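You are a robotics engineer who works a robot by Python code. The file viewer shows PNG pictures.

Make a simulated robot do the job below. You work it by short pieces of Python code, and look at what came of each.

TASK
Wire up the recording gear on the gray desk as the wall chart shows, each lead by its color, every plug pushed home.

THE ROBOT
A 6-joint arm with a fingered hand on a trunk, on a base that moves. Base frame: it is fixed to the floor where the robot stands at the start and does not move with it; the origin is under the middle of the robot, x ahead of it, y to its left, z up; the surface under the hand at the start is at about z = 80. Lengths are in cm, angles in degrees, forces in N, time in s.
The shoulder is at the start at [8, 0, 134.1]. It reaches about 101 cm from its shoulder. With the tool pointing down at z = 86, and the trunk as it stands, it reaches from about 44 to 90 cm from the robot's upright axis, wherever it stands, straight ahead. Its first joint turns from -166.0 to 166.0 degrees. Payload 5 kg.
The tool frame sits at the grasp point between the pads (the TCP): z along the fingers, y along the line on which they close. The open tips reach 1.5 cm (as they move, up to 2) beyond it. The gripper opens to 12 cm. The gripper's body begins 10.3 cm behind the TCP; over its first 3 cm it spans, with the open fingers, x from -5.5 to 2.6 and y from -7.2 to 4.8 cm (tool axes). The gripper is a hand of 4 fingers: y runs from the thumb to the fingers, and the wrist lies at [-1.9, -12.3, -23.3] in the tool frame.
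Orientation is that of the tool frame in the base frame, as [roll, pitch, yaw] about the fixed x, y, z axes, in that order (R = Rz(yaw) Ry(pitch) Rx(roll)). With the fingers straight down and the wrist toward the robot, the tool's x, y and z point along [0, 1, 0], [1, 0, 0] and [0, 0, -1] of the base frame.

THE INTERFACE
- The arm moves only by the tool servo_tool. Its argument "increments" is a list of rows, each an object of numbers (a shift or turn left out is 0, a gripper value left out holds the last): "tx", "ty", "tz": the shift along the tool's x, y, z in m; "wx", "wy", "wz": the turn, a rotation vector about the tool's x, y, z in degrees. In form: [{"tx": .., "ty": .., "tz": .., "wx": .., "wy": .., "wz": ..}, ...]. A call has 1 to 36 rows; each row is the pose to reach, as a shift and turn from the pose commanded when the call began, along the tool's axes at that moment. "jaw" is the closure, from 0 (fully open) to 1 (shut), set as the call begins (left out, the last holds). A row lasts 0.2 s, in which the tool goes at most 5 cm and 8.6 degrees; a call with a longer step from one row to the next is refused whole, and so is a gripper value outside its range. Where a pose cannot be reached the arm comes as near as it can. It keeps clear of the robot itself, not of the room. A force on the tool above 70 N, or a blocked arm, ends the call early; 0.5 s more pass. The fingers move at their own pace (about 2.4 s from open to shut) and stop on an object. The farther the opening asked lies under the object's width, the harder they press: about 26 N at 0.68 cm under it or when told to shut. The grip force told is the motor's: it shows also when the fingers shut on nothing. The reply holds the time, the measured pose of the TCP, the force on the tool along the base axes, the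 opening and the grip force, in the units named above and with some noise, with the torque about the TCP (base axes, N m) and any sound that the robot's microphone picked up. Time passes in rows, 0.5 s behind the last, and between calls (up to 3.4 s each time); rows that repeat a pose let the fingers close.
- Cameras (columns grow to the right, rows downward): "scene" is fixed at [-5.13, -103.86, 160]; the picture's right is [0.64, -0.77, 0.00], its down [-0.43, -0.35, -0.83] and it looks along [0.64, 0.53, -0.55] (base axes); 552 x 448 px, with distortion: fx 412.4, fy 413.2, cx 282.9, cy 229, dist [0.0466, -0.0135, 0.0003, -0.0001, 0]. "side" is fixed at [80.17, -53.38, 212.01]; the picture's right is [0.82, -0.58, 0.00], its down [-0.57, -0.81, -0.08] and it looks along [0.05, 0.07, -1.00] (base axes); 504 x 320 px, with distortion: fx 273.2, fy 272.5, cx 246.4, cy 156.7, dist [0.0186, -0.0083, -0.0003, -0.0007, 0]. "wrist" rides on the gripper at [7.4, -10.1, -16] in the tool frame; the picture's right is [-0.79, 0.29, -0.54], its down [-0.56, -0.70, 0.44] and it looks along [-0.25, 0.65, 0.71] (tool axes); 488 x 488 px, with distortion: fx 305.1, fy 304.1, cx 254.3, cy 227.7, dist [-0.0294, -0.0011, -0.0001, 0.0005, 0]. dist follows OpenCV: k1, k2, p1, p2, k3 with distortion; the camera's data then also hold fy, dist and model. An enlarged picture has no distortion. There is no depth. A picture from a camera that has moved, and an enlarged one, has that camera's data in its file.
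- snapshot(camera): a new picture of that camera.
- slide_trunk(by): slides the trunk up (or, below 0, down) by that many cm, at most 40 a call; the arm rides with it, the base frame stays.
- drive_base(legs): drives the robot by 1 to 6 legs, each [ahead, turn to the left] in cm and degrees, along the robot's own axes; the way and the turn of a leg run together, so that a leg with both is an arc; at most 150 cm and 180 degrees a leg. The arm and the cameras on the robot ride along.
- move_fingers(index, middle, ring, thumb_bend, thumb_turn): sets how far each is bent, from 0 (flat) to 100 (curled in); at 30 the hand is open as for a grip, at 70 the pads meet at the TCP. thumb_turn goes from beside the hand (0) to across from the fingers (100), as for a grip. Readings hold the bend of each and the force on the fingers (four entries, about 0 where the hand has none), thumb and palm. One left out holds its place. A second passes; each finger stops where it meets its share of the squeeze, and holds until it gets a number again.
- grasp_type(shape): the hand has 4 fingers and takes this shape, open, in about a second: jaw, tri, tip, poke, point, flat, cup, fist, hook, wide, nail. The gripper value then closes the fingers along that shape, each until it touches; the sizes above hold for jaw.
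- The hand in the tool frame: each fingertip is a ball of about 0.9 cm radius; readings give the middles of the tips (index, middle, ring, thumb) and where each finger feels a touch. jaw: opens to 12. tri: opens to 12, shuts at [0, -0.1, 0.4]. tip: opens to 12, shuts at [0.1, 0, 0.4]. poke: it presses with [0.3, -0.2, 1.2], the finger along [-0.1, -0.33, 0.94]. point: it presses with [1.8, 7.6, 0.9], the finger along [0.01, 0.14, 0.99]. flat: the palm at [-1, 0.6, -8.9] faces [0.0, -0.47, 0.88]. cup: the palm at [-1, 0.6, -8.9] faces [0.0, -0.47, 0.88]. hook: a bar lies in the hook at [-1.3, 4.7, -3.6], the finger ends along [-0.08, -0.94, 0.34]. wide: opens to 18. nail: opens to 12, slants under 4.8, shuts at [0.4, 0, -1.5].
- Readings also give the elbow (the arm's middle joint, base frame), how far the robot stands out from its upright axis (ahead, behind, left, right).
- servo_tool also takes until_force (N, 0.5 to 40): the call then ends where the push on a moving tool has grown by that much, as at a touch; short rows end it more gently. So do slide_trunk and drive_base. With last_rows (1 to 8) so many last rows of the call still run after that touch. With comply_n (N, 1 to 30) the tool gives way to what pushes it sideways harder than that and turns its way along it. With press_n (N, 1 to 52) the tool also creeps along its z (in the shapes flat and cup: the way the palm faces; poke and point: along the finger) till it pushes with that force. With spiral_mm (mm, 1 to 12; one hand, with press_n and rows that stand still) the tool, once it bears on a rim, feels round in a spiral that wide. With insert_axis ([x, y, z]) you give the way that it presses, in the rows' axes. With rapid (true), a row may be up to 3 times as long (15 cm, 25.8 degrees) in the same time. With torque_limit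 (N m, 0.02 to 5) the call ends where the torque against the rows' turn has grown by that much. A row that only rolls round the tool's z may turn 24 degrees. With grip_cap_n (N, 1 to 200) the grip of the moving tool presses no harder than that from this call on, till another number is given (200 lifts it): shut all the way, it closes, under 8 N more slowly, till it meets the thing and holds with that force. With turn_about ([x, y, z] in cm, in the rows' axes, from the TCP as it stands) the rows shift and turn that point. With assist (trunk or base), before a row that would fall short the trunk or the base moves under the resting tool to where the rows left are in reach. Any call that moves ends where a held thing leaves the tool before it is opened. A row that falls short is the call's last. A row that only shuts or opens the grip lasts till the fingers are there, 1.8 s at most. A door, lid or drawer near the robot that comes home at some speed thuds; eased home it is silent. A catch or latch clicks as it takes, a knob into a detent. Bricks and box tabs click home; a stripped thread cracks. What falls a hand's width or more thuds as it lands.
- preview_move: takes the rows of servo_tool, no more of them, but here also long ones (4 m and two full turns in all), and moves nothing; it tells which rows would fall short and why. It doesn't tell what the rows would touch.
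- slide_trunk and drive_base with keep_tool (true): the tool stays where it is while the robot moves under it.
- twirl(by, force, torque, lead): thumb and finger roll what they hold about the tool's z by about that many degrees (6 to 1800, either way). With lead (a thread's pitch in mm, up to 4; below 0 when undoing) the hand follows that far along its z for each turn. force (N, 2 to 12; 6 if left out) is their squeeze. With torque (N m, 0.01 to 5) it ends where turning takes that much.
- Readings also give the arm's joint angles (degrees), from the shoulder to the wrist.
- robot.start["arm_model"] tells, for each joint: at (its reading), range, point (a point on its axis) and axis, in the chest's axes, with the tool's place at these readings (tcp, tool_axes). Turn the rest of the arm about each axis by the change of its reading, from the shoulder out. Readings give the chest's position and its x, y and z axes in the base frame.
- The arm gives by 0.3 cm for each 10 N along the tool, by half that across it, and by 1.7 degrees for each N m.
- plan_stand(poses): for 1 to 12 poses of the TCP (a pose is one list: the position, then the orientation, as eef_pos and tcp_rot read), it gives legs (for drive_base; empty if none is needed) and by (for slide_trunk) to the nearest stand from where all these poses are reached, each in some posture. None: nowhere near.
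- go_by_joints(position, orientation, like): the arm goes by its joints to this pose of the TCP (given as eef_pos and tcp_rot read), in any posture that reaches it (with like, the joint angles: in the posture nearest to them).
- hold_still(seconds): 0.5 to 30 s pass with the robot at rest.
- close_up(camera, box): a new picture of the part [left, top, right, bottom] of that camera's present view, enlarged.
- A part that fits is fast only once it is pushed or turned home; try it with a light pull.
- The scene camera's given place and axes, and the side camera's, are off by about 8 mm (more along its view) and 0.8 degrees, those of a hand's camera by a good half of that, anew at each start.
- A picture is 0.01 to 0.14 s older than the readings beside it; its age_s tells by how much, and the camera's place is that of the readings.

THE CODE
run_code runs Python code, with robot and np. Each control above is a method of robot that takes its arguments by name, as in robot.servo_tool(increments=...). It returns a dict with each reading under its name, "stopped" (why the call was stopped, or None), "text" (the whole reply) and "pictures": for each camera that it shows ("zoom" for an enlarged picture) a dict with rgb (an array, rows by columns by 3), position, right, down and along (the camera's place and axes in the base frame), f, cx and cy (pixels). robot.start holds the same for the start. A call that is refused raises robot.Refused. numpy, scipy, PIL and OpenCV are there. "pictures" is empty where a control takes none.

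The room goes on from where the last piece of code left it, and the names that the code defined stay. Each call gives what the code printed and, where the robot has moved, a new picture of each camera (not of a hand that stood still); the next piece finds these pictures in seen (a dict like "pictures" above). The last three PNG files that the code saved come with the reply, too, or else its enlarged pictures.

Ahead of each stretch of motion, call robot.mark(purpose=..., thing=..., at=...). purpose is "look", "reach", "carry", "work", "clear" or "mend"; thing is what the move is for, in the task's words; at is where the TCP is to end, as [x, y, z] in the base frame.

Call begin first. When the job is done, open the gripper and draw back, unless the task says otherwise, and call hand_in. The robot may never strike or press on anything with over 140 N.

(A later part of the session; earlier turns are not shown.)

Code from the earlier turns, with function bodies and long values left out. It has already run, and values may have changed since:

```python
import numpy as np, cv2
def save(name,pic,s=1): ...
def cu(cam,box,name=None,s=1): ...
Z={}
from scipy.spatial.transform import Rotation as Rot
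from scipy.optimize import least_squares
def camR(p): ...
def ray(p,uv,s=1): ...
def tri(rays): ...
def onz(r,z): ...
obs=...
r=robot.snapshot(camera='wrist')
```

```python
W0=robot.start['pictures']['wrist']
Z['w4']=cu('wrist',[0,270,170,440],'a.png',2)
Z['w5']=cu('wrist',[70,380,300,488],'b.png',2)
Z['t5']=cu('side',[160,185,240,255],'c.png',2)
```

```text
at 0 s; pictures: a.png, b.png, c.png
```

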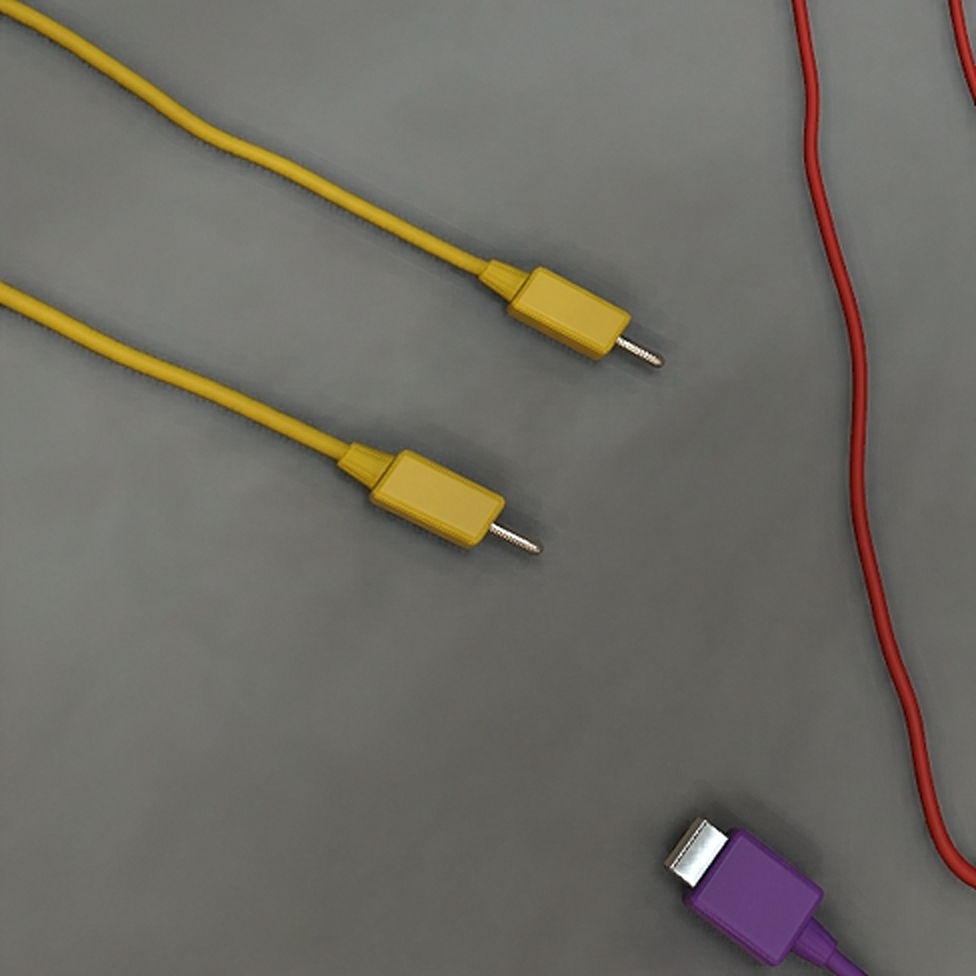

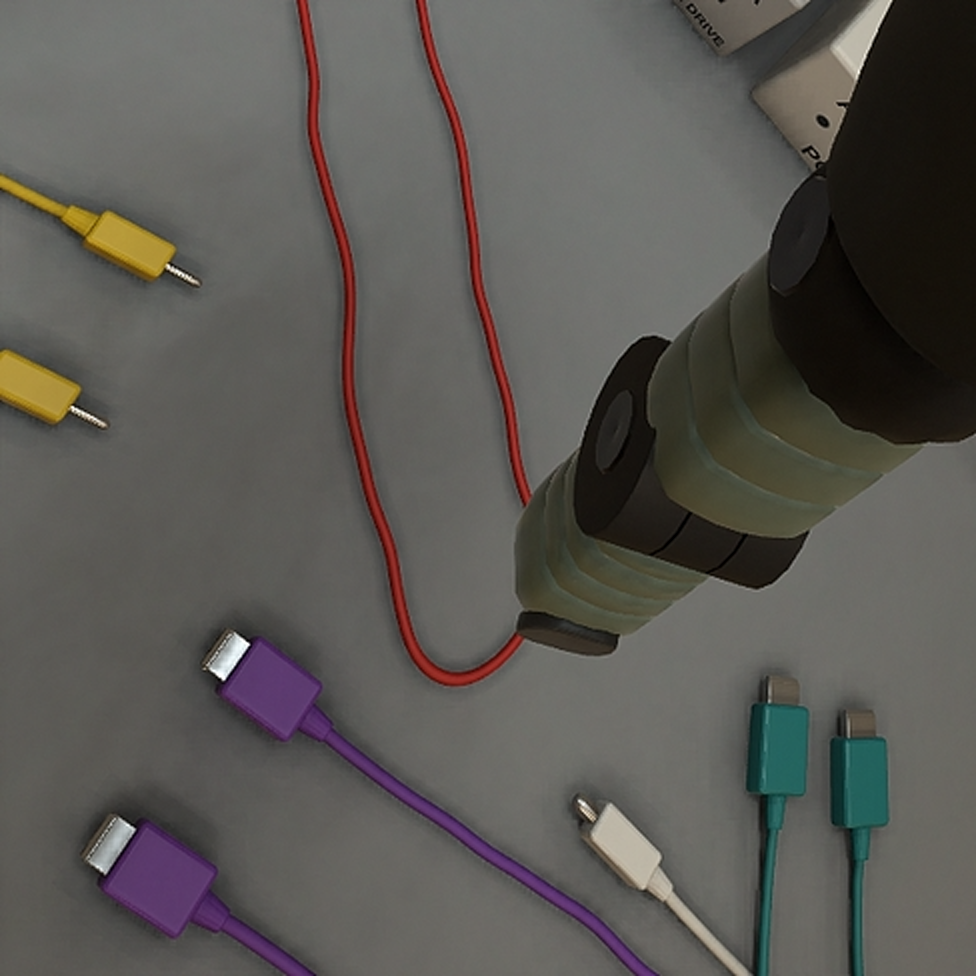

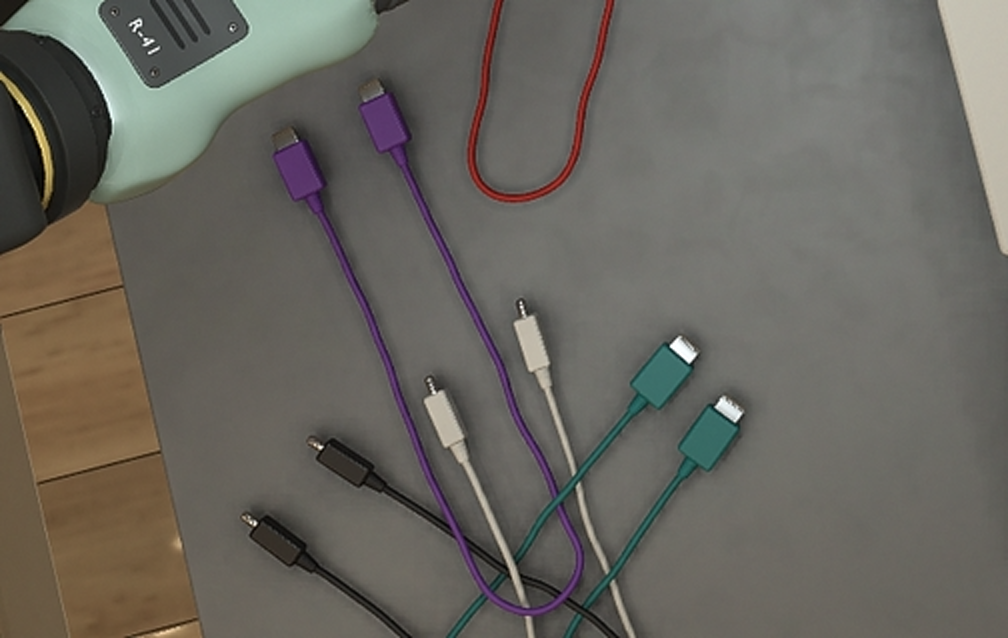

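```python
for k,p in Z.items(): p['cam']={'s':'scene','t':'side','w':'wrist'}[k[0]]
def nxy(p,uv,s=2):
    u=(uv[0]+.5)/s-.5; v=(uv[1]+.5)/s-.5
    if 'dist' in p:
        K=np.array([[p['f'],0,p['cx']],[0,p.get('fy',p['f']),p['cy']],[0,0,1]])
        return cv2.undistortPoints(np.array([[[u,v]]],float),K,np.array(p['dist'])).ravel()
    return np.array([(u-p['cx'])/p['f'],(v-p['cy'])/p['f']])
def orth(R):
    U,_,Vt=np.linalg.svd(R); return U@Vt
CAL={c:np.zeros(6) for c in ['scene','side','wrist']}
def campose(p,cal=None):
    c=(cal or CAL)[p['cam']]
    R0=orth(camR(p)); R=Rot.from_rotvec(np.radians(c[3:])).as_matrix()@R0
    return np.array(p['position'],float)+R0.T@c[:3],R
def cray(p,uv,s=2):
    o,R=campose(p); d=R.T@np.append(nxy(p,uv,s),1); return o,d/np.linalg.norm(d)
def proj(p,X,s=2):
    o,R=campose(p); Y=(np.atleast_2d(X)-o)@R.T; x=Y[:,:2]/Y[:,2:]
    if 'dist' in p:
        k=p['dist']; r2=(x**2).sum(1,keepdims=True); xd=x*(1+k[0]*r2+k[1]*r2**2)
        xd=xd+np.c_[2*k[2]*x[:,0]*x[:,1]+k[3]*(r2[:,0]+2*x[:,0]**2),k[2]*(r2[:,0]+2*x[:,1]**2)+2*k[3]*x[:,0]*x[:,1]]
        uv=xd*[p['f'],p['fy']]+[p['cx'],p['cy']]
    else: uv=x*p['f']+[p['cx'],p['cy']]
    return (uv+.5)*s-.5
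OBS={k:[(a,u,v,1.0) for a,u,v in o] for k,o in obs.items()}
def add(k,*l,sig=1.0):
    OBS.setdefault(k,[]).extend([(a,u,v,sig) for a,u,v in l])
for k in ['red1tip','red2tip','or1tip','or2tip','gr1tip','gr2tip']: OBS[k]=[(a,u,v,2.) for a,u,v,_ in OBS[k]]
add('hB',('s2',459,518),('s3',8,85)); add('hC',('s2',558,612),('s3',80,153))
add('rD',('s2',36,120));add('rP',('s2',98,178));add('cP',('s2',728,773));add('cM',('s2',836,875))
add('mB',('w2',71,20));add('r1',('w1',723,951));add('hA',('w5',823,121))
add('c4',('t3',853,436),('s3',1064,719),sig=2)
add('hubFL',('t2',664,420),('s2',328,290),sig=3);add('hubBL',('t2',790,386),('s2',566,205),sig=3);add('hubBR',('t2',843,592),('s2',887,470),sig=3);add('hubFR',('t2',716,625),('s2',638,570),sig=3)
add('dFL',('t2',638,315),('s2',191,163),sig=3);add('dBL',('t2',787,278),('s2',468,73),sig=3);add('dBR',('t2',807,349),('s2',569,156),sig=3);add('dFR',('t2',655,390),('s2',289,252),sig=3)
add('rFL',('t1',659,435),('s1',412,353),('w2',207,45),sig=3);add('rBL',('t1',800,401),('s1',661,288),sig=3);add('rBR',('t2',779,241),('s1',1050,598),sig=3);add('rFR',('t2',628,279),('s1',779,680),('w2',678,618),sig=3)
add('q1',('s1',506,371),('w2',318,99),('t1',689,466),sig=2);add('q2',('s1',659,332),('w2',452,62),('t1',780,446),sig=2)
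add('q3',('s1',943,566),('w2',767,447),('t2',736,204),sig=2);add('q4',('s1',785,613),('w2',662,519),('t2',648,226),sig=2)
add('oFL',('t3',674,367),('s3',541,243),('w3',671,586),sig=3);add('oBL',('t3',738,351),('s3',659,188),('w3',690,441),sig=3)
add('oBR',('t3',782,521),('s3',1005,456),('w3',934,738),sig=3);add('oFR',('t3',715,539),('s3',880,524),('w3',930,903),sig=3)
add('ye1tip',('s6',734,750),('w4',664,363),sig=1.5);add('ye2tip',('s6',640,816),('w4',543,550),sig=1.5)
# centres of the plugs' top faces
add('pu1top',('s4',274,146),('w5',270,685),('t5',385,121),sig=1.5);add('pu2top',('s4',148,225),('w5',158,877),('t5',299,168),sig=1.5)
add('wh1top',('s4',607,362),('w5',626,846),('t5',531,342),sig=1.5);add('wh2top',('s4',491,489),('t5',445,418),sig=1.5)
add('te1top',('s4',841,358),('w5',784,750),('t5',661,376),sig=1.5);add('te2top',('s4',955,422),('w5',865,782),('t5',707,437),sig=1.5)
add('bk1top',('s4',332,589),('t5',345,462),sig=1.5);add('bk2top',('s4',236,733),('t5',277,540),sig=1.5)
add('bl1top',('s6',375,291),('t1',350,434),sig=1.5);add('bl2top',('s6',474,310),('t1',401,466),sig=1.5)
add('bl1tip',('s6',328,360),('t1',324,478),sig=2);add('bl2tip',('s6',430,380),('t1',374,510),sig=2)
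add('red1top',('s1',348,773),('w2',170,615),('t2',460,187),sig=1.5);add('red2top',('s1',484,774),('w2',319,613),('t2',520,203),sig=1.5)
add('or1top',('s1',307,562),('w2',57,252),('t1',602,495),sig=1.5);add('or2top',('s1',354,625),('w2',130,361),('t1',610,554),sig=1.5)
add('gr1top',('s3',315,724),('w3',270,892),('t3',562,379),sig=1.5);add('gr2top',('s3',438,852),('t3',579,442),sig=1.5)
add('ye1top',('s6',685,712),('w4',570,307),sig=1.5);add('ye2top',('s6',589,777),('w4',438,493),sig=1.5)
SOCK=['mR','mG','mB','r1','r2','r3','rL','rD','rP','dD','hA','hB','hC','cP','cM','cV','oV','oP']
PT={}
def BA(extra=None,verbose=True):
    global CAL
    names=list(OBS)
    for k in names:
        if k not in PT:
            rs=[cray(Z[a],(u,v)) for a,u,v,_ in OBS[k]]
            PT[k]=tri(rs)[0] if len({(Z[a]['cam'],tuple(Z[a]['position'])) for a,*_ in OBS[k]})>1 else onz(rs[0],83)
    cams=['scene','side','wrist']
    O=[(i,a,nxy(Z[a],(u,v)),s/(2*Z[a]['f'])) for i,k in enumerate(names) for a,u,v,s in OBS[k]]
    pics=sorted({o[1] for o in O}); pi=np.array([pics.index(o[1]) for o in O]); ii=np.array([o[0] for o in O]); xy=np.array([o[2] for o in O]); sg=np.array([o[3] for o in O])
    def f(x):
        cal={c:x[6*j:6*j+6] for j,c in enumerate(cams)}; P=x[18:].reshape(-1,3)
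        cp=[campose(Z[a],cal) for a in pics]; oo=np.array([c[0] for c in cp])[pi]; RR=np.array([c[1] for c in cp])[pi]
        Y=np.einsum('nij,nj->ni',RR,P[ii]-oo)
        res=[((Y[:,:2]/Y[:,2:]-xy)/sg[:,None]).ravel()]
        for c in cams:
            k=.55 if c=='wrist' else 1
            res.append(cal[c]/(k*np.array([.6,.6,1.,.5,.5,.5])))
        if extra: res.append(extra(dict(zip(names,P))))
        return np.concatenate(res)
    x0=np.concatenate([CAL[c] for c in cams]+[PT[k] for k in names])
    s=least_squares(f,x0,loss='soft_l1',f_scale=2)
    CAL={c:s.x[6*j:6*j+6] for j,c in enumerate(cams)}
    for k,X in zip(names,s.x[18:].reshape(-1,3)): PT[k]=X
    r=f(s.x)[:2*len(O)].reshape(-1,2)
    if verbose:
        print(CAL,'rms',np.sqrt((r**2).mean()))
        for o,e in zip(O,r):
            if np.abs(e).max()>3: print('big',names[o[0]],o[1],e)
def cons(P):
    r=[]
    z=np.array([P[k][2] for k in SOCK]); r+=list((z-z.mean())/.1)
    for a,b in [('red1top','red2top'),('red1top','gr1top'),('gr1top','gr2top'),('bl1top','red1top'),('bl1top','bl2top'),('or1top','or2top'),('or1top','wh1top'),('wh1top','wh2top'),('bk1top','wh1top'),('bk1top','bk2top')]:
        r.append((P[a][2]-P[b][2])/.05)
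    r.append((P['c4'][2]-80)/.5)
    return np.array(r)
BA(cons)
S=np.array([PT[k] for k in SOCK]); d=np.linalg.svd(S[:,:2]-S[:,:2].mean(0))[2][0]; d*=np.sign(d[1]); print('dir',np.degrees(np.arctan2(d[1],d[0]))-90)
V=np.array([d[0],d[1],0]); U=np.array([d[1],-d[0],0]); ZZ=np.array([0,0,1.]); D=np.array([U,V,ZZ])
for k in PT: print(k,D@PT[k],end='; ')
```

```text
{'scene': array([-0.66, -0.41, -0.18, -0.26,  0.41,  0.68]), 'side': array([ 0.11, -0.03,  0.23,  0.24,  0.05, -0.08]), 'wrist': array([0.15, 0.05, 0.15, 0.16, 0.05, 0.09])} rms 0.3631415398163294
dir -20.916371925219437
mR [93.62 38.36 83.26]; mG [93.59 29.87 83.31]; mB [93.63 21.46 83.26]; r1 [93.61 13.27 83.28]; r2 [93.61  8.9  83.27]; r3 [93.62  4.52 83.28]; rL [93.61  0.11 83.28]; rD [93.61 -4.1  83.26]; rP [93.6  -8.32 83.29]; dD [ 93.62 -16.47  83.29]; hA [ 93.63 -24.45  83.27]; cP [ 93.65 -42.32  83.27]; cM [ 93.61 -46.93  83.26]; cV [ 93.61 -51.54  83.27]; oV [ 93.61 -60.45  83.29]; oP [ 93.59 -66.44  83.29]; red1tip [84.73  3.87 80.68]; red2tip [89.05  1.44 80.67]; or1tip [90.51 13.88 80.32]; or2tip [90.02  8.88 80.29]; gr1tip [ 88.46 -60.14  80.39]; gr2tip [ 88.41 -67.08  80.42]; hB [ 93.63 -29.46  83.28]; hC [ 93.62 -34.47  83.28]; c4 [108.46 -71.82  79.76]; hubFL [ 93.78 -21.67  87.07]; hubBL [103.62 -21.58  87.06]; hubBR [103.52 -37.32  87.08]; hubFR [ 93.78 -37.34  87.14]; dFL [ 93.84 -13.54  87.09]; dBL [105.49 -13.69  87.18]; dBR [105.61 -19.24  86.98]; dFR [ 93.78 -19.4   87.14]; rFL [93.95 15.85 88.07]; rBL [105.53  15.75  88.11]; rBR [105.49 -10.86  88.06]; rFR [ 93.91 -10.75  88.17]; q1 [96.17 12.43 88.38]; q2 [103.28  12.42  88.23]; q3 [103.16  -7.46  88.25]; q4 [96.3  -7.45 88.29]; oFL [ 93.88 -56.63  96.64]; oBL [ 99.51 -56.61  96.61]; oBR [ 99.46 -70.31  96.64]; oFR [ 93.84 -70.24  96.61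]; ye1tip [ 69.99 -12.06  80.46]; ye2tip [ 65.31 -13.8   80.47]; pu1top [ 64.19 -23.47  80.7 ]; pu2top [ 59.27 -24.78  80.78]; wh1top [ 68.95 -36.46  80.9 ]; wh2top [ 63.68 -39.03  80.91]; te1top [ 75.05 -39.75  81.01]; te2top [ 76.63 -43.36  80.99]; bk1top [ 58.18 -39.96  80.9 ]; bk2top [ 53.88 -42.93  80.9 ]; bl1top [69.07 24.34 81.1 ]; bl2top [72.49 20.66 81.1 ]; bl1tip [65.76 21.68 79.87]; bl2tip [69.22 17.96 79.87]; red1top [82.63  0.18 81.11]; red2top [87.02 -2.34 81.14]; or1top [88.21 14.07 80.91]; or2top [87.69  9.14 80.91]; gr1top [ 84.09 -59.87  81.1 ]; gr2top [ 84.21 -65.63  81.11]; ye1top [69.11 -9.37 80.67]; ye2top [ 64.4  -11.09  80.66];
at 0 s; pictures: none, as the robot has not moved
```

```python
ZD=79.77
def d_(X): return D@np.array(X)
def w_(X): return D.T@np.array(X,float)
def pz(a,u,v,z): return d_(onz(cray(Z[a],(u,v)),z))
def pu(a,u,v,uu):
    o,d=cray(Z[a],(u,v)); o=d_(o);d=d_(d); return o+d*(uu-o[0])/d[0]
def t3(*l):
    X,e=tri([cray(Z[a],(u,v)) for a,u,v in l]); return d_(X),np.round(e,2)
print('desk',pz('t1',75,281,ZD),pz('t1',750,115,ZD),pz('t3',218,602,ZD),pz('t3',853,436,ZD))
print('wall base scene',pz('s7',330,625,0),pz('s7',690,500,0), 'leg',pz('s7',707,542,0),'door',pz('s7',290,637,0),pz('s7',0,735,0))
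print('mic heads',t3(('t1',678,310),('w1',795,330)),t3(('t1',651,202),('w1',597,85)))
print('mic stems',t3(('t1',687,367),('w1',691,655)))
print('blue mic top',pu('w1',800,232,97.5), 'box',pu('w1',515,586,93.61),pu('w1',656,757,93.61),pu('w1',607,896,93.61))
print('lens',t3(('s3',350,165),('w3',372,340)),'camtop',pu('s3',192,124,93.61),pu('s3',438,343,93.61))
for h in [25,30,35]:
    print('base h',h,[np.round(onz(cray(Z['s7'],q),h)[:2],0) for q in [(120,698),(290,660),(470,692),(570,797),(582,890)]],[np.round(onz(cray(Z['t4'],q),h)[:2],0) for q in [(380,224),(410,240),(428,290),(432,325)]])
# plug outlines
def quad(a,pts,z):
    P=np.array([pz(a,u,v,z)[:2] for u,v in pts]); return np.round([np.linalg.norm(P[i]-P[(i+1)%len(P)]) for i in range(len(P))],2)
print('ye',quad('w4',[(404,449),(507,499),(476,537),(370,487)],80.67))
print('pu',quad('w5',[(146,818),(219,869),(178,932),(103,884)],80.72))
print('te',quad('s4',[(829,319),(889,336),(854,397),(793,378)],81.0))
print('wh',quad('s4',[(481,452),(537,505),(504,526),(448,472)],80.9))
print('gr',quad('s3',[(335,695),(359,724),(296,755),(272,724)],81.1))
print('bk',quad('s4',[(291,565),(383,587),(371,613),(279,590)],80.9))
for k in ['red1','red2','or1','or2','gr1','gr2','ye1','ye2','bl1','bl2']:
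    e=d_(PT[k+'tip']-PT[k+'top']); print(k,np.linalg.norm(e[:2]).round(2),np.degrees(np.arctan2(e[1],e[0])).round(1))
print(proj(Z['t2'],robot.start['pictures']['wrist']['position']))
```

```text
desk [49.02 43.69 79.77] [108.57  43.58  79.77] [ 48.78 -71.6   79.77] [108.46 -71.78  79.77]
wall base scene [11.22 49.31  0.  ] [50.53 47.51  0.  ] leg [50.51 40.59  0.  ] door [ 7.22 49.75  0.  ] [-20.12  51.34   0.  ]
mic heads (array([97.75, 21.66, 97.82]), array([0.04, 0.04])) (array([97.79, 30.12, 97.86]), array([0.07, 0.07]))
mic stems (array([97.65, 21.24, 86.4 ]), array([0.1, 0.1]))
blue mic top [ 97.5   22.32 100.22] box [93.61 24.49 86.74] [93.61 17.89 86.77] [93.61 17.91 80.4 ]
lens (array([ 95.31, -46.95,  91.73]), array([0.06, 0.06])) camtop [ 93.61 -40.43  89.5 ] [ 93.61 -53.89  89.5 ]
base h 25 [array([ 7., 26.]), array([19., 19.]), array([27.,  3.]), array([ 27., -12.]), array([ 23., -20.])] [array([28., 12.]), array([32.,  4.]), array([28., -9.]), array([ 24., -17.])]
base h 30 [array([ 7., 21.]), array([18., 14.]), array([26., -1.]), array([ 26., -15.]), array([ 22., -23.])] [array([29., 11.]), array([33.,  3.]), array([ 30., -10.]), array([ 26., -18.])]
base h 35 [array([ 6., 17.]), array([17., 10.]), array([25., -5.]), array([ 25., -19.]), array([ 21., -26.])] [array([30.,  9.]), array([34.,  1.]), array([ 31., -11.]), array([ 27., -19.])]
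ye [2.7  1.   2.71 1.01]
pu [2.73 1.59 2.65 1.65]
te [1.87 2.66 1.88 2.61]
wh [2.49 1.19 2.51 1.19]
gr [1.3  2.78 1.35 2.76]
bk [2.69 0.92 2.68 0.9 ]
red1 4.25 60.4
red2 4.29 61.7
or1 2.32 -4.7
or2 2.35 -6.2
gr1 4.38 -3.5
gr2 4.44 -19.0
ye1 2.83 -71.8
ye2 2.86 -71.4
bl1 4.24 -141.2
bl2 4.24 -140.5
[[-99.92 426.22]]
at 0 s; pictures: none, as the robot has not moved
```

```python
AM=robot.start['arm_model']
JI=[0,1,3,4,5,6]
Q0=np.array(AM['at'])[JI]; JP=np.array(AM['point'])[JI]; JA=np.array(AM['axis'])[JI]; JA=JA/np.linalg.norm(JA,axis=1,keepdims=True)
LIM=np.array(AM['range'])[JI]; TA=orth(np.array(AM['tool_axes']).T); TP=np.array(AM['tcp'])
def rod(a,t):
    K=np.array([[0,-a[2],a[1]],[a[2],0,-a[0]],[-a[1],a[0],0]]); return np.eye(3)+np.sin(t)*K+(1-np.cos(t))*K@K
def fk(q):
    R=np.eye(3);t=np.zeros(3);pts=[];axs=[]
    for i in range(6):
        pts.append(R@JP[i]+t);axs.append(R@JA[i])
        Ri=rod(JA[i],np.radians(q[i]-Q0[i])); t=R@(JP[i]-Ri@JP[i])+t; R=R@Ri
    return R@TP+t,R@TA,np.array(pts),np.array(axs)
def ik(p,R,q0,it=40):
    q=np.array(q0,float)
    for _ in range(it):
        P,Rr,pts,axs=fk(q); e=np.r_[p-P,20*Rot.from_matrix(R@Rr.T).as_rotvec()]
        if np.linalg.norm(e)<.01: break
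        J=np.r_[np.cross(axs,P-pts).T,20*axs.T]
        dq=np.degrees(np.linalg.solve(J.T@J+.5*np.eye(6),J.T@e)); dq*=min(1,25/np.abs(dq).max()); q+=dq; q[2]=max(q[2],1)
    return q,np.linalg.norm(e)
def Rz(a): return rod(ZZ,np.radians(a))
def toolR(yaw,lean,roll=0):
    "desk frame; plug points along yaw; lean back; roll>0 brings the wrist to the right"
    R0=np.array([[1,0,0],[0,-1,0],[0,0,-1.]]).T
    return Rz(yaw)@rod(np.array([1.,0,0]),np.radians(roll))@rod(np.array([0,1.,0]),np.radians(-lean))@R0
print(toolR(0,25,0)@[-1.9,-12.3,-23.3],toolR(0,25,30)@[-1.9,-12.3,-23.3],toolR(0,25,0)@[7.4,-10.1,-16])
def ikd(p,R,st,q0=None):
    bu,bv,h,zc=st; B=Rz(h); pl=B.T@(np.array(p)-[bu,bv,zc]); Rl=B.T@R
    if q0 is not None: return ik(pl,Rl,q0)
    best=None; a=-np.degrees(np.arctan2(pl[1],pl[0]-8))
    for j5 in [0,-80,80]:
        for j7 in [-90,90]:
            q,e=ik(pl,Rl,[a,65,50,j5,-70,j7]); q[3]=(q[3]+180)%360-180;q[5]=(q[5]+180)%360-180
            m=np.minimum(q-LIM[:,0],LIM[:,1]-q).min()
            if e<.1 and q[4]<0 and (best is None or m>best[1]): best=(q,m)
    return best
PICK={'or1':(88.2,14.1,-5),'or2':(87.7,9.1,-6),'bl1':(69.1,24.3,-141),'bl2':(72.5,20.7,-141),'red1':(82.6,.2,60),'red2':(87,-2.3,62),'ye1':(69.1,-9.4,-72),'ye2':(64.4,-11.1,-71),
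'pu1':(64.2,-23.5,97),'pu2':(59.3,-24.8,97),'bk1':(58.2,-40,130),'bk2':(53.9,-42.9,130),'wh1':(69,-36.5,90),'wh2':(63.7,-39,97),'te1':(75,-39.8,38),'te2':(76.6,-43.4,40),'gr1':(84.1,-59.9,-3),'gr2':(84.2,-65.6,-19)}
SK={k:d_(PT[k]) for k in SOCK}
def study(bu,bv,h,lean,zs=(112,120,128,134,142)):
    for k,(u,v,a) in PICK.items():
        print(k,end=': ')
        for zc in zs:
            b=ikd([u,v,81],toolR(a,lean),(bu,bv,h,zc)); print('%d'%zc,'--' if b is None else ('%s m%.0f'%(b[0].round().astype(int)[1:],b[1]) if zc==128 else 'm%.0f'%b[1]),end=' | ')
        print()
    for k in ['mR','mG','mB','r1','dD','cP','cV','oV','oP']:
        roll={'mR':35,'mG':20,'mB':10}.get(k,0); print(k,end=': ')
        for zc in zs:
            b=ikd(SK[k]-[1.4,0,0],toolR(0,lean,roll),(bu,bv,h,zc)); print('%d'%zc,'--' if b is None else ('%s m%.0f'%(b[0].round().astype(int)[1:],b[1]) if zc==120 else 'm%.0f'%b[1]),end=' | ')
        print()
study(14,-9,0,25)
```

```text
[-11.57  12.3   20.31] [-11.57   0.5   23.74] [-0.06 10.1  17.63]
or1: 112 m0 | 120 m7 | 128 [ 47  47 -44 -99 132] m16 | 134 m26 | 142 -- | 
or2: 112 m-1 | 120 m6 | 128 [  41   58  -44 -101  126] m14 | 134 m22 | 142 -- | 
bl1: 112 m-16 | 120 m-7 | 128 -- | 134 -- | 142 -- | 
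bl2: 112 m-14 | 120 m-0 | 128 -- | 134 -- | 142 -- | 
red1: 112 m16 | 120 m28 | 128 [ 12 105  -5 -74  45] m41 | 134 m49 | 142 m62 | 
red2: 112 m20 | 120 m32 | 128 [ 18  97  -1 -71  39] m44 | 134 m53 | 142 m66 | 
ye1: 112 m-40 | 120 m-34 | 128 [  30   78  -36 -141  163] m-26 | 134 m-18 | 142 m-7 | 
ye2: 112 m-42 | 120 m-37 | 128 [  22   90  -41 -144  157] m-29 | 134 m-21 | 142 m-10 | 
pu1: 112 m-5 | 120 m3 | 128 [   9  110   44 -103  -24] m12 | 134 m20 | 142 m29 | 
pu2: 112 m-9 | 120 m-1 | 128 [   5  114   46 -107  -27] m8 | 134 m15 | 142 m25 | 
bk1: 112 m-23 | 120 m-17 | 128 [  32   74   44 -124  -66] m-9 | 134 m-2 | 142 m9 | 
bk2: 112 m-26 | 120 m-21 | 128 [  33   73   43 -128  -70] m-13 | 134 m-6 | 142 m7 | 
wh1: 112 m1 | 120 m9 | 128 [ 23  89  43 -98 -28] m17 | 134 m24 | 142 m34 | 
wh2: 112 m-6 | 120 m1 | 128 [  24   88   46 -106  -37] m9 | 134 m16 | 142 m25 | 
te1: 112 m17 | 120 m29 | 128 [ 14 102  11 -74  24] m41 | 134 m50 | 142 m63 | 
te2: 112 m20 | 120 m31 | 128 [ 20  95  14 -73  19] m42 | 134 m51 | 142 m64 | 
gr1: 112 m34 | 120 m44 | 128 [ 41  58 -21 -60  69] m55 | 134 m45 | 142 -- | 
gr2: 112 m37 | 120 m46 | 128 [ 54  32 -34 -57  92] m30 | 134 -- | 142 -- | 
mR: 112 m24 | 120 -- | 128 -- | 134 -- | 142 -- | 
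mG: 112 m15 | 120 [ 66  30 -27 -91 137] m24 | 128 -- | 134 -- | 142 -- | 
mB: 112 m8 | 120 [ 58  45 -36 -99 127] m16 | 128 m27 | 134 -- | 142 -- | 
r1: 112 m6 | 120 [  52   55  -45 -103  117] m12 | 128 m21 | 134 m24 | 142 -- | 
dD: 112 m11 | 120 [ 37  83 -39 -97  90] m18 | 128 m27 | 134 m34 | 142 m45 | 
cP: 112 m25 | 120 [ 42  74 -27 -81  74] m34 | 128 m44 | 134 m52 | 142 m36 | 
cV: 112 m33 | 120 [ 48  62 -23 -73  70] m42 | 128 m51 | 134 m39 | 142 -- | 
oV: 112 m44 | 120 [ 57  43 -21 -62  68] m41 | 128 m23 | 134 -- | 142 -- | 
oP: 112 m25 | 120 -- | 128 -- | 134 -- | 142 -- |
at 0 s; pictures: none, as the robot has not moved
```

```python
def bestz(p,R,bu,bv,h,zs=range(108,157,4)):
    out=[]
    for zc in zs:
        b=ikd(p,R,(bu,bv,h,zc))
        if b is not None: out.append((round(min(b[1],b[0][2]-18)),zc,b[0].round().astype(int).tolist()))
    return max(out) if out else None
for bu,bv,h in [(15,-9,0),(15,-3,0),(15,3,0)]:
    print('stand',bu,bv,h)
    for k in ['bl1','bl2','ye1','ye2']:
        u,v,a=PICK[k]
        print(k,[(l,bestz([u,v,81],toolR(a,l),bu,bv,h)) for l in (12,25)])
    for k in ['mR','oP']:
        print(k,bestz(SK[k]-[1.4,0,0],toolR(0,25,{'mR':35}.get(k,0)),bu,bv,h),bestz(SK[k]-[1.4,0,0],toolR(0,32,{'mR':35}.get(k,0)),bu,bv,h))
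```

```text
stand 15 -9 0
bl1 [(12, (12, 136, [-25, 46, 39, 34, -103, -97])), (25, (-2, 128, [-26, 62, 16, 33, -108, -93]))]
bl2 [(12, (7, 136, [-21, 53, 25, 32, -100, -104])), (25, (-6, 124, [-22, 67, 12, 31, -110, -95]))]
ye1 [(12, (-3, 148, [-10, 31, 45, -15, -112, 175])), (25, (-3, 148, [-15, 32, 39, -23, -109, -175]))]
ye2 [(12, (-2, 152, [-9, 24, 51, -16, -110, 174])), (25, (2, 156, [-15, 32, 23, -23, -94, -170]))]
mR (17, 108, [-38, 73, 35, -16, -95, 140]) (23, 112, [-40, 66, 42, -21, -92, 146])
oP (19, 108, [38, 70, 37, -17, -66, 61]) (29, 108, [39, 64, 47, -13, -65, 62])
stand 15 -3 0
bl1 [(12, (12, 140, [-20, 42, 40, 32, -103, -103])), (25, (2, 132, [-22, 53, 29, 31, -113, -95]))]
bl2 [(12, (6, 136, [-16, 45, 40, 31, -109, -105])), (25, (-1, 128, [-18, 58, 25, 29, -116, -98]))]
ye1 [(12, (4, 148, [-4, 30, 48, -19, -111, 168])), (25, (-2, 144, [-9, 26, 57, -29, -117, 174]))]
ye2 [(12, (5, 152, [-3, 22, 53, -20, -108, 167])), (25, (-2, 148, [-8, 19, 62, -29, -113, 174]))]
mR (27, 124, [-35, 56, 45, -15, -87, 138]) (28, 124, [-36, 52, 50, -20, -85, 144])
oP None None
stand 15 3 0
bl1 [(12, (14, 144, [-15, 40, 36, 30, -101, -111])), (25, (3, 136, [-17, 49, 29, 28, -112, -101]))]
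bl2 [(12, (9, 140, [-11, 44, 36, 28, -106, -112])), (25, (0, 132, [-13, 55, 24, 26, -115, -104]))]
ye1 [(12, (6, 148, [2, 29, 48, -23, -109, 162])), (25, (1, 144, [-3, 25, 58, -32, -114, 168]))]
ye2 [(12, (9, 152, [4, 22, 53, -24, -106, 161])), (25, (5, 148, [-1, 18, 63, -33, -110, 167]))]
mR (30, 132, [-30, 47, 48, -14, -81, 136]) (30, 132, [-32, 44, 53, -19, -79, 142])
oP None None
at 0 s; pictures: none, as the robot has not moved
```

```python
robot.mark(purpose='reach',thing='orange lead, first plug',at=list(w_([88.2,14.1,81]).round(1)))
r=robot.grasp_type(shape='tip'); print(r['text'])
Z['s9']=cu('scene',[200,110,310,210],'a.png',2)
```

```text
time_s: 0.9
eef_pos: [59.45, -39.68, 114.22]
tcp_rot: [-180.0, 0.0, 89.9]
ft_force: [-0.1, -0.7, -0.1]
wrist_torque: [-0.04, 0.01, -0.01]
gripper_width: 11.58
gripper_force: 0.0
shape: tip
bend: [32.0, 90.0, 94.0, 30.0, 97.0]
finger forces: [0.0, 0.0, 0.0, 0.0, 0.0, 0.0]
fingertips: [[0.03, 6.44, 0.4], [-1.12, -0.4, -4.98], [-3.27, -0.86, -6.25], [0.02, -6.98, 0.18]]
joint angles: [46.6, 51.8, 0.0, 93.1, 28.7, -114.5, -27.4]
elbow: [31.76, -25.14, 112.04]
trunk travel left (down, up): [-62.0, 22.0]
robot x, y, heading: [-0.1, -0.06, -0.3]
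stands out: [67.1, 29.6, 33.8, 46.9]
chest position: [0.01, 0.09, 134.16]
chest axes: [[1.0, 0.0, 0.0], [0.0, 1.0, 0.0002], [0.0, -0.0002, 1.0]]
at 1 s; pictures: scene, wrist, side, a.png
```

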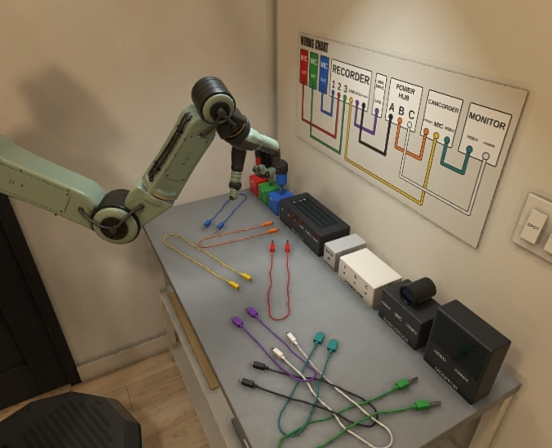

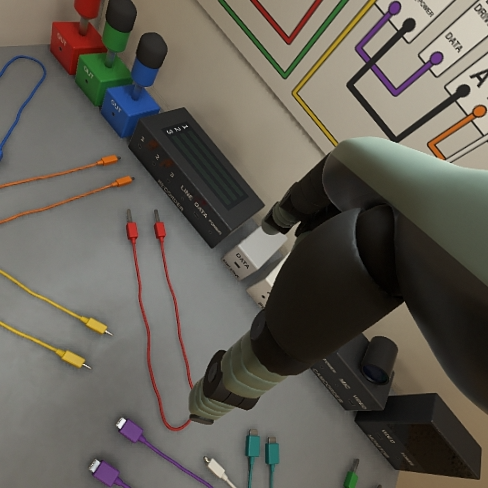

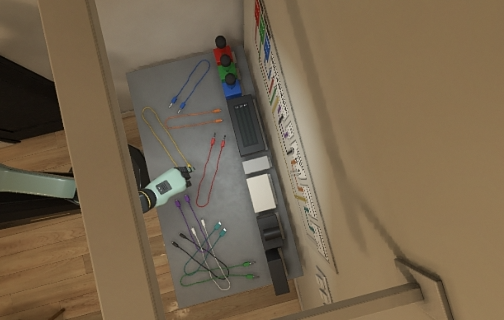

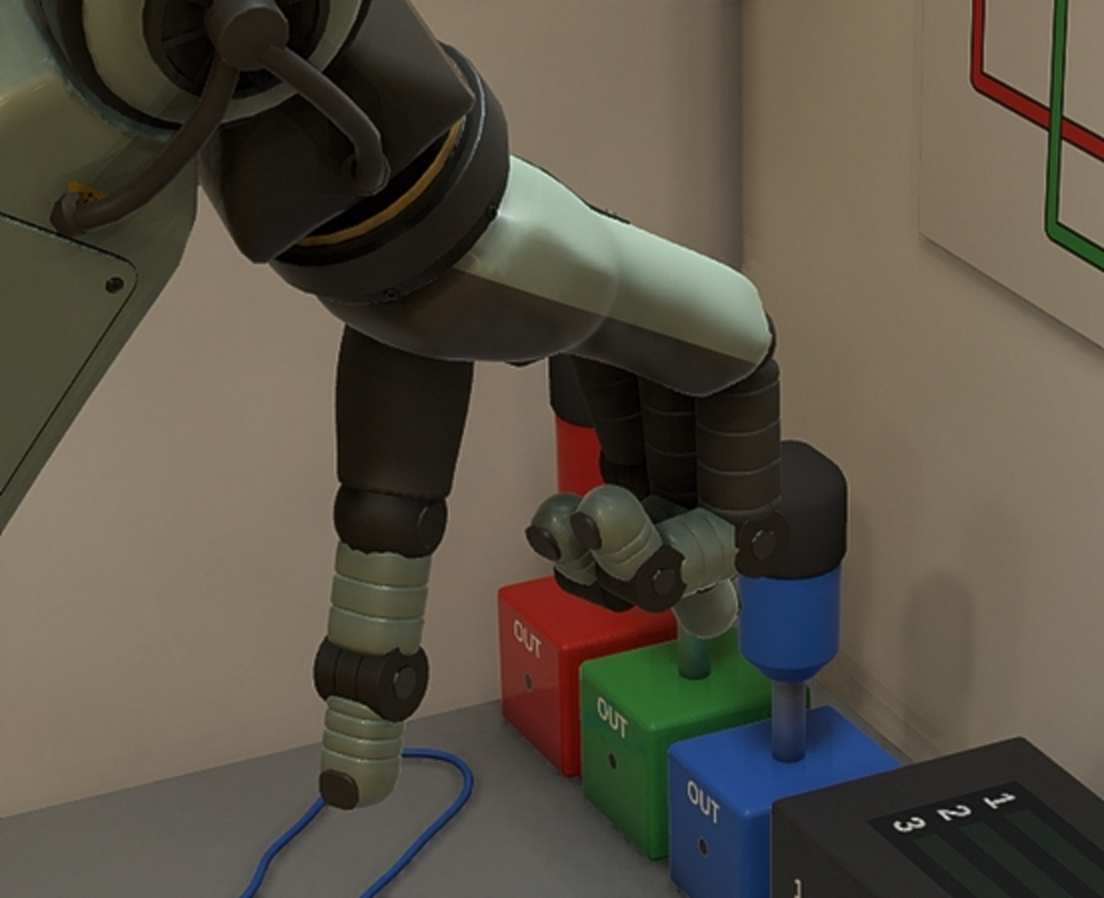

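```python
LAST=r
def note(r,full=False):
    global LAST; LAST=r
    p,R=pose()
    s='t%.1f p%s ylr%s F%s T%s w%.2f g%.1f ff%s'%(r['time_s'],p.round(2),ylr(R).round(1),(D@np.array(r['ft_force'])).round(1),(D@np.array(r['wrist_torque'])).round(2),r['gripper_width'],r['gripper_force'],[r['finger forces'][i] for i in (0,1,4)])
    print(s, 'STOP:'+str(r['stopped']) if r['stopped'] else '')
    known=('time_s','eef_pos','tcp_rot','ft_force','wrist_torque','gripper_','shape','bend','finger forces','fingertips','joint angles','elbow','trunk','robot x','stands','chest')
    for l in r['text'].split('\n'):
        if full or not l.startswith(known): print('   ',l)
    return r
def pose(r=None):
    r=r or LAST
    return D@np.array(r['eef_pos']),D@Rot.from_euler('xyz',r['tcp_rot'],degrees=True).as_matrix()
def ylr(R):
    # yaw of tool x-z plane, lean, roll (inverse of toolR)
    M=R@np.diag([1,-1,-1.]); a=Rot.from_matrix(M).as_euler('ZXY',degrees=True); return np.array([a[0],-a[2],a[1]])
def stand():
    c=D@np.array(LAST['chest position']); x=D@np.array(LAST['chest axes'][0]); return (c[0],c[1],np.degrees(np.arctan2(x[1],x[0])),c[2])
def mark(purpose,thing,p): robot.mark(purpose=purpose,thing=thing,at=[float(x) for x in w_(p).round(1)])
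def rows_from(poses,base=None):
    p0,R0=base or pose(); out=[]
    for p,R in poses:
        t=R0.T@(p-p0)/100; w=Rot.from_matrix(R0.T@R).as_rotvec(degrees=True)
        out.append(dict(tx=float(t[0]),ty=float(t[1]),tz=float(t[2]),wx=float(w[0]),wy=float(w[1]),wz=float(w[2])))
    return out
from scipy.interpolate import PchipInterpolator
def path(wps,v=3.6,w=6.5,start=None):
    "wps: list of (u,v,z,yaw,lean,roll); smooth path with eased ends"
    p0,R0=start or pose(); a0=ylr(R0); X=np.array([np.r_[p0,a0]]+[list(x) for x in wps],float)
    X[0,3]+=360*np.round((X[1,3]-X[0,3])/360)
    seg=np.maximum(np.linalg.norm(np.diff(X[:,:3],axis=0),axis=1)/v,np.linalg.norm(np.diff(X[:,3:],axis=0),axis=1)/w)+1e-3
    s=np.r_[0,np.cumsum(seg**.8)]; f=PchipInterpolator(s,X); ss=np.linspace(0,s[-1],600); Y=f(ss)
    c=np.r_[0,np.cumsum(np.maximum(np.linalg.norm(np.diff(Y[:,:3],axis=0),axis=1)/v,np.linalg.norm(np.diff(Y[:,3:],axis=0),axis=1)/w)+1e-9)]
    L=c[-1]; n=max(2,int(np.ceil(L+(2 if L>2 else 1)))); k=np.arange(n)+.5; wt=np.minimum(1,np.minimum(k,n-k)/2.); cc=np.cumsum(wt)/wt.sum()*L
    Y=f(np.interp(cc,c,ss)); return [(y[:3],toolR(*y[3:])) for y in Y]
def check(poses,st=None,q=None):
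    st=st or stand(); q=np.array(LAST['joint angles'])[JI] if q is None else q; mm=999; ez=999; worst=None; dqm=0; em=0
    for p,R in poses:
        qn,e=ikd(p,R,st,q); dqm=max(dqm,np.abs(qn-q).max()); q=qn; m=np.minimum(q-LIM[:,0],LIM[:,1]-q).min(); em=max(em,e)
        if m<mm: mm=m;worst=q.round()
        ez=min(ez,fk(q)[2][2][2]+st[3])
    print('n',len(poses),'margin %.0f'%mm,worst,'err %.2f'%em,'maxdq %.0f'%dqm,'elbow z %.0f'%ez,'end',q.round()); return mm>0 and em<.2
def go(wps,v=3.6,w=6.5,hold=0,force=False,**kw):
    ps=path(wps,v,w); ps+=[ps[-1]]*hold
    if not check(ps) and not force: raise Exception('infeasible')
    while ps:
        r=note(robot.servo_tool(increments=rows_from(ps[:36]),**kw)); ps=ps[36:]
        if r['stopped']: break
    return r
mark('reach','orange lead, first plug',[76.5,-48.7,114.2])
r=note(robot.drive_base(legs=[[0,-54],[13,0],[6.7,33.1]]),True); print(stand())
```

```text
t7.0 p[ 76.79 -47.89 114.26] ylr[90.4  0.1  0. ] F[ 0.   0.2 -0.2] T[ 0.01 -0.02  0.03] w11.58 g0.0 ff[0.0, 0.0, 0.0] 
    time_s: 7.0
    eef_pos: [54.63, -72.15, 114.26]
    tcp_rot: [-180.0, -0.1, 69.5]
    ft_force: [0.1, 0.2, -0.2]
    wrist_torque: [0.0, -0.02, 0.03]
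    gripper_width: 11.58
    gripper_force: 0.0
    shape: tip
    bend: [32.0, 93.0, 95.0, 30.0, 97.0]
    finger forces: [0.0, 0.0, 0.0, 0.1, 0.0, 0.0]
    fingertips: [[0.03, 6.44, 0.4], [-1.21, -0.39, -5.56], [-3.31, -0.83, -6.51], [0.02, -6.98, 0.18]]
    joint angles: [46.6, 51.8, 0.0, 93.1, 28.7, -114.5, -27.4]
    elbow: [33.91, -49.0, 112.22]
    trunk travel left (down, up): [-62.0, 22.0]
    robot x, y, heading: [12.38, -14.03, -20.3]
    stands out: [67.1, 29.6, 33.8, 47.0]
    chest position: [12.75, -14.16, 134.16]
    chest axes: [[0.937, -0.3494, 0.0005], [0.3494, 0.937, 0.0006], [-0.0007, -0.0004, 1.0]]
(np.float64(16.964996662169742), np.float64(-8.675078573279297), np.float64(0.4662783786337231), np.float64(134.16))
at 7 s; pictures: scene, wrist, side
```

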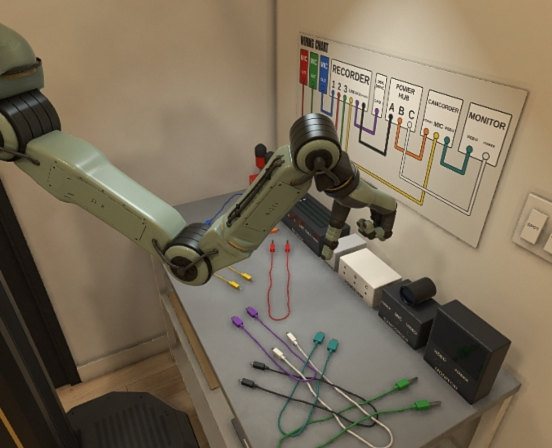

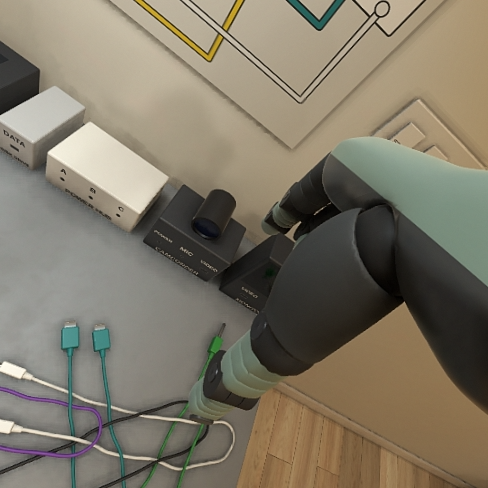

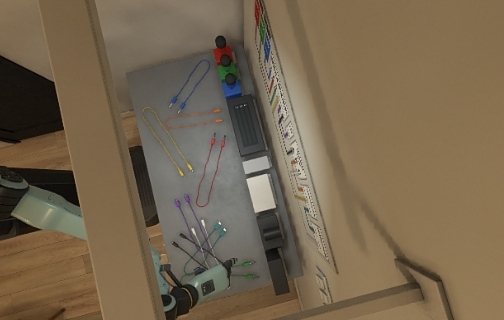

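```python
SIZE={'scene':(552,448),'side':(504,320),'wrist':(488,488)}
_n=[0]
def snap(cam):
    p=robot.snapshot(camera=cam)['pictures'][cam]; p['cam']=cam; return p
def zoom_at(cam,Xd,mag=6,full=None):
    full=full or snap(cam); c=proj(full,w_(Xd),1)[0]; W,H=SIZE[cam]; w,h=W/mag,H/mag
    if not(0<c[0]<W and 0<c[1]<H): return None
    x0=float(np.clip(c[0]-w/2,0,W-w)); y0=float(np.clip(c[1]-h/2,0,H-h))
    p=robot.close_up(camera=cam,box=[x0,y0,x0+w,y0+h])['pictures']['zoom']; p['cam']=cam; return p
def warp(p,c,e1,e2,n1,n2,res):
    "picture laid on the plane through c (desk frame); columns along e1, rows along e2"
    a,b=np.meshgrid((np.arange(n1)-(n1-1)/2)*res,(np.arange(n2)-(n2-1)/2)*res)
    X=np.array(c)+a[...,None]*np.array(e1)+b[...,None]*np.array(e2)
    uv=proj(p,X.reshape(-1,3)@D,1).reshape(n2,n1,2).astype(np.float32)
    return cv2.remap(p['rgb'],uv[...,0],uv[...,1],cv2.INTER_CUBIC)
def sock_center(p,k):
    res=.02; c=d_(PT[k]); im=warp(p,c,[0,-1,0],[0,0,-1],141,101,res); g=im.astype(np.float32).mean(2); g=cv2.GaussianBlur(g,(0,0),1)
    hw,hh=(48,22) if k in('rD','dD','cV','oV') else (22,22)
    best=[]; Sx=np.zeros((41,41))
    for i,dy in enumerate(range(-20,21)):
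        for j,dx in enumerate(range(-20,21)):
            a=g[50+dy-hh:50+dy+hh+1,70+dx-hw:70+dx+hw+1]; a=a-a.mean(); Sx[i,j]=(a*a[::-1,::-1]).sum()/((a*a).sum()+a.size*6)
    i,j=np.unravel_index(Sx.argmax(),Sx.shape); sc=Sx[i,j]; fi,fj=float(i),float(j)
    if 0<i<40 and 0<j<40:
        fi+=.5*(Sx[i-1,j]-Sx[i+1,j])/(Sx[i-1,j]-2*sc+Sx[i+1,j]); fj+=.5*(Sx[i,j-1]-Sx[i,j+1])/(Sx[i,j-1]-2*sc+Sx[i,j+1])
    X=c+np.array([0,-(fj-20)*res,-(fi-20)*res])
    im=np.clip(im*(200/max(60,np.percentile(im,99))),0,255).astype(np.uint8); cv2.drawMarker(im,(int(round(50+fj)),int(round(30+fi))),(255,0,0),cv2.MARKER_CROSS,7); cv2.putText(im,k,(2,12),0,.4,(0,255,0))
    return X,sc,im
def reg(p):
    _n[0]+=1; k='p%d'%_n[0]; Z[k]=p; return k
def auto_sockets(cam,keys,thr=.7,name='a.png',commit=True,sig=1.5):
    full=snap(cam); ims=[]
    for k in keys:
        p=zoom_at(cam,d_(PT[k]),6,full)
        if p is None: continue
        X,sc,im=sock_center(p,k); ims.append(im); print(k,(X-d_(PT[k]))[1:].round(2),'%.2f'%sc,end='; ')
        if sc>thr and commit:
            uv=proj(p,w_(X))[0]; q={a:b for a,b in p.items() if a!='rgb'}; add(k,(reg(q),uv[0],uv[1]),sig=sig)
    print()
    while len(ims)%6: ims.append(np.zeros_like(ims[0]))
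    save(name,np.vstack([np.hstack(ims[i:i+6]) for i in range(0,len(ims),6)]))
auto_sockets('wrist',['dD','hA','hB','hC','cP','cM','cV'])
auto_sockets('scene',['dD','hA','hB','hC','cP','cM','cV','oV','oP'],name='b.png')
```

```text
dD [-0.32  0.4 ] 0.14; hA [-0.31 -0.21] 0.02; hB [ 0.24 -0.19] 0.04; hC [-0.3  -0.18] 0.04; cP [0.18 0.28] 0.25; cM [0.04 0.4 ] 0.14; cV [0.18 0.34] 0.51; 
dD [ 0.4  -0.38] 0.32; hA [-0.01 -0.01] 0.98; hB [-0.01 -0.02] 0.98; hC [ 0.   -0.02] 0.99; cP [-0.   -0.04] 0.94; cM [-0.04  0.03] 0.94; cV [-0.03  0.02] 0.95; oV [-0.01 -0.01] 0.93; oP [-0.04  0.02] 0.97;
at 7 s; pictures: a.png, b.png
```

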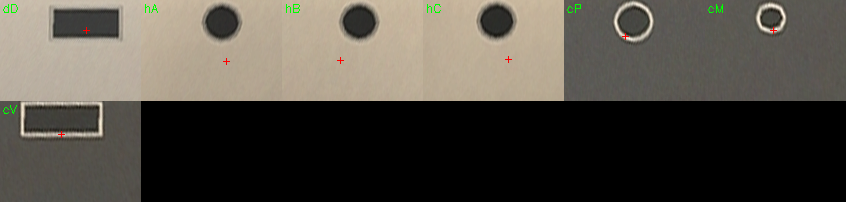

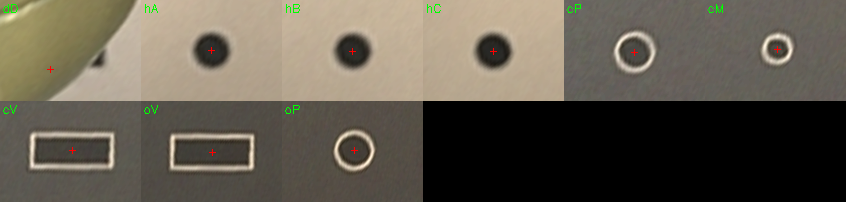

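```python
def sock_center(p,k,N=45):
    res=.02; c=d_(PT[k]); im=warp(p,c,[0,-1,0],[0,0,-1],201,151,res); g=im.astype(np.float32).mean(2); g=cv2.GaussianBlur(g,(0,0),1)
    hw,hh=(48,24) if k in('rD','dD','cV','oV') else (26,26)
    Sx=np.zeros((2*N+1,2*N+1))
    for i,dy in enumerate(range(-N,N+1)):
        for j,dx in enumerate(range(-N,N+1)):
            a=g[75+dy-hh:75+dy+hh+1,100+dx-hw:100+dx+hw+1]; a=a-a.mean(); Sx[i,j]=(a*a[::-1,::-1]).sum()/((a*a).sum()+a.size*6)
    i,j=np.unravel_index(Sx.argmax(),Sx.shape); sc=Sx[i,j]; fi,fj=float(i),float(j)
    if 0<i<2*N and 0<j<2*N:
        fi+=.5*(Sx[i-1,j]-Sx[i+1,j])/(Sx[i-1,j]-2*sc+Sx[i+1,j]); fj+=.5*(Sx[i,j-1]-Sx[i,j+1])/(Sx[i,j-1]-2*sc+Sx[i,j+1])
    X=c+np.array([0,-(fj-N)*res,-(fi-N)*res])
    im=np.clip(im*(200/max(60,np.percentile(im,99))),0,255).astype(np.uint8); cv2.drawMarker(im,(int(round(100-N+fj)),int(round(75-N+fi))),(255,0,0),cv2.MARKER_CROSS,7); im=im[15:-15,30:-30].copy(); cv2.putText(im,k,(2,12),0,.4,(0,255,0))
    return X,sc,im
auto_sockets('wrist',['dD','hA','hB','hC','cP','cM','cV'],thr=.8)
Z['w6']=cu('wrist',[0,290,160,450],'b.png',2); Z['w6']['cam']='wrist'
```

```text
dD [-0.31  0.54] 0.99; hA [-0.21  0.56] 0.98; hB [-0.14  0.57] 0.98; hC [-0.06  0.59] 0.99; cP [0.02 0.58] 0.95; cM [0.09 0.65] 0.89; cV [0.18 0.65] 0.92;
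at 7 s; pictures: a.png, b.png
```

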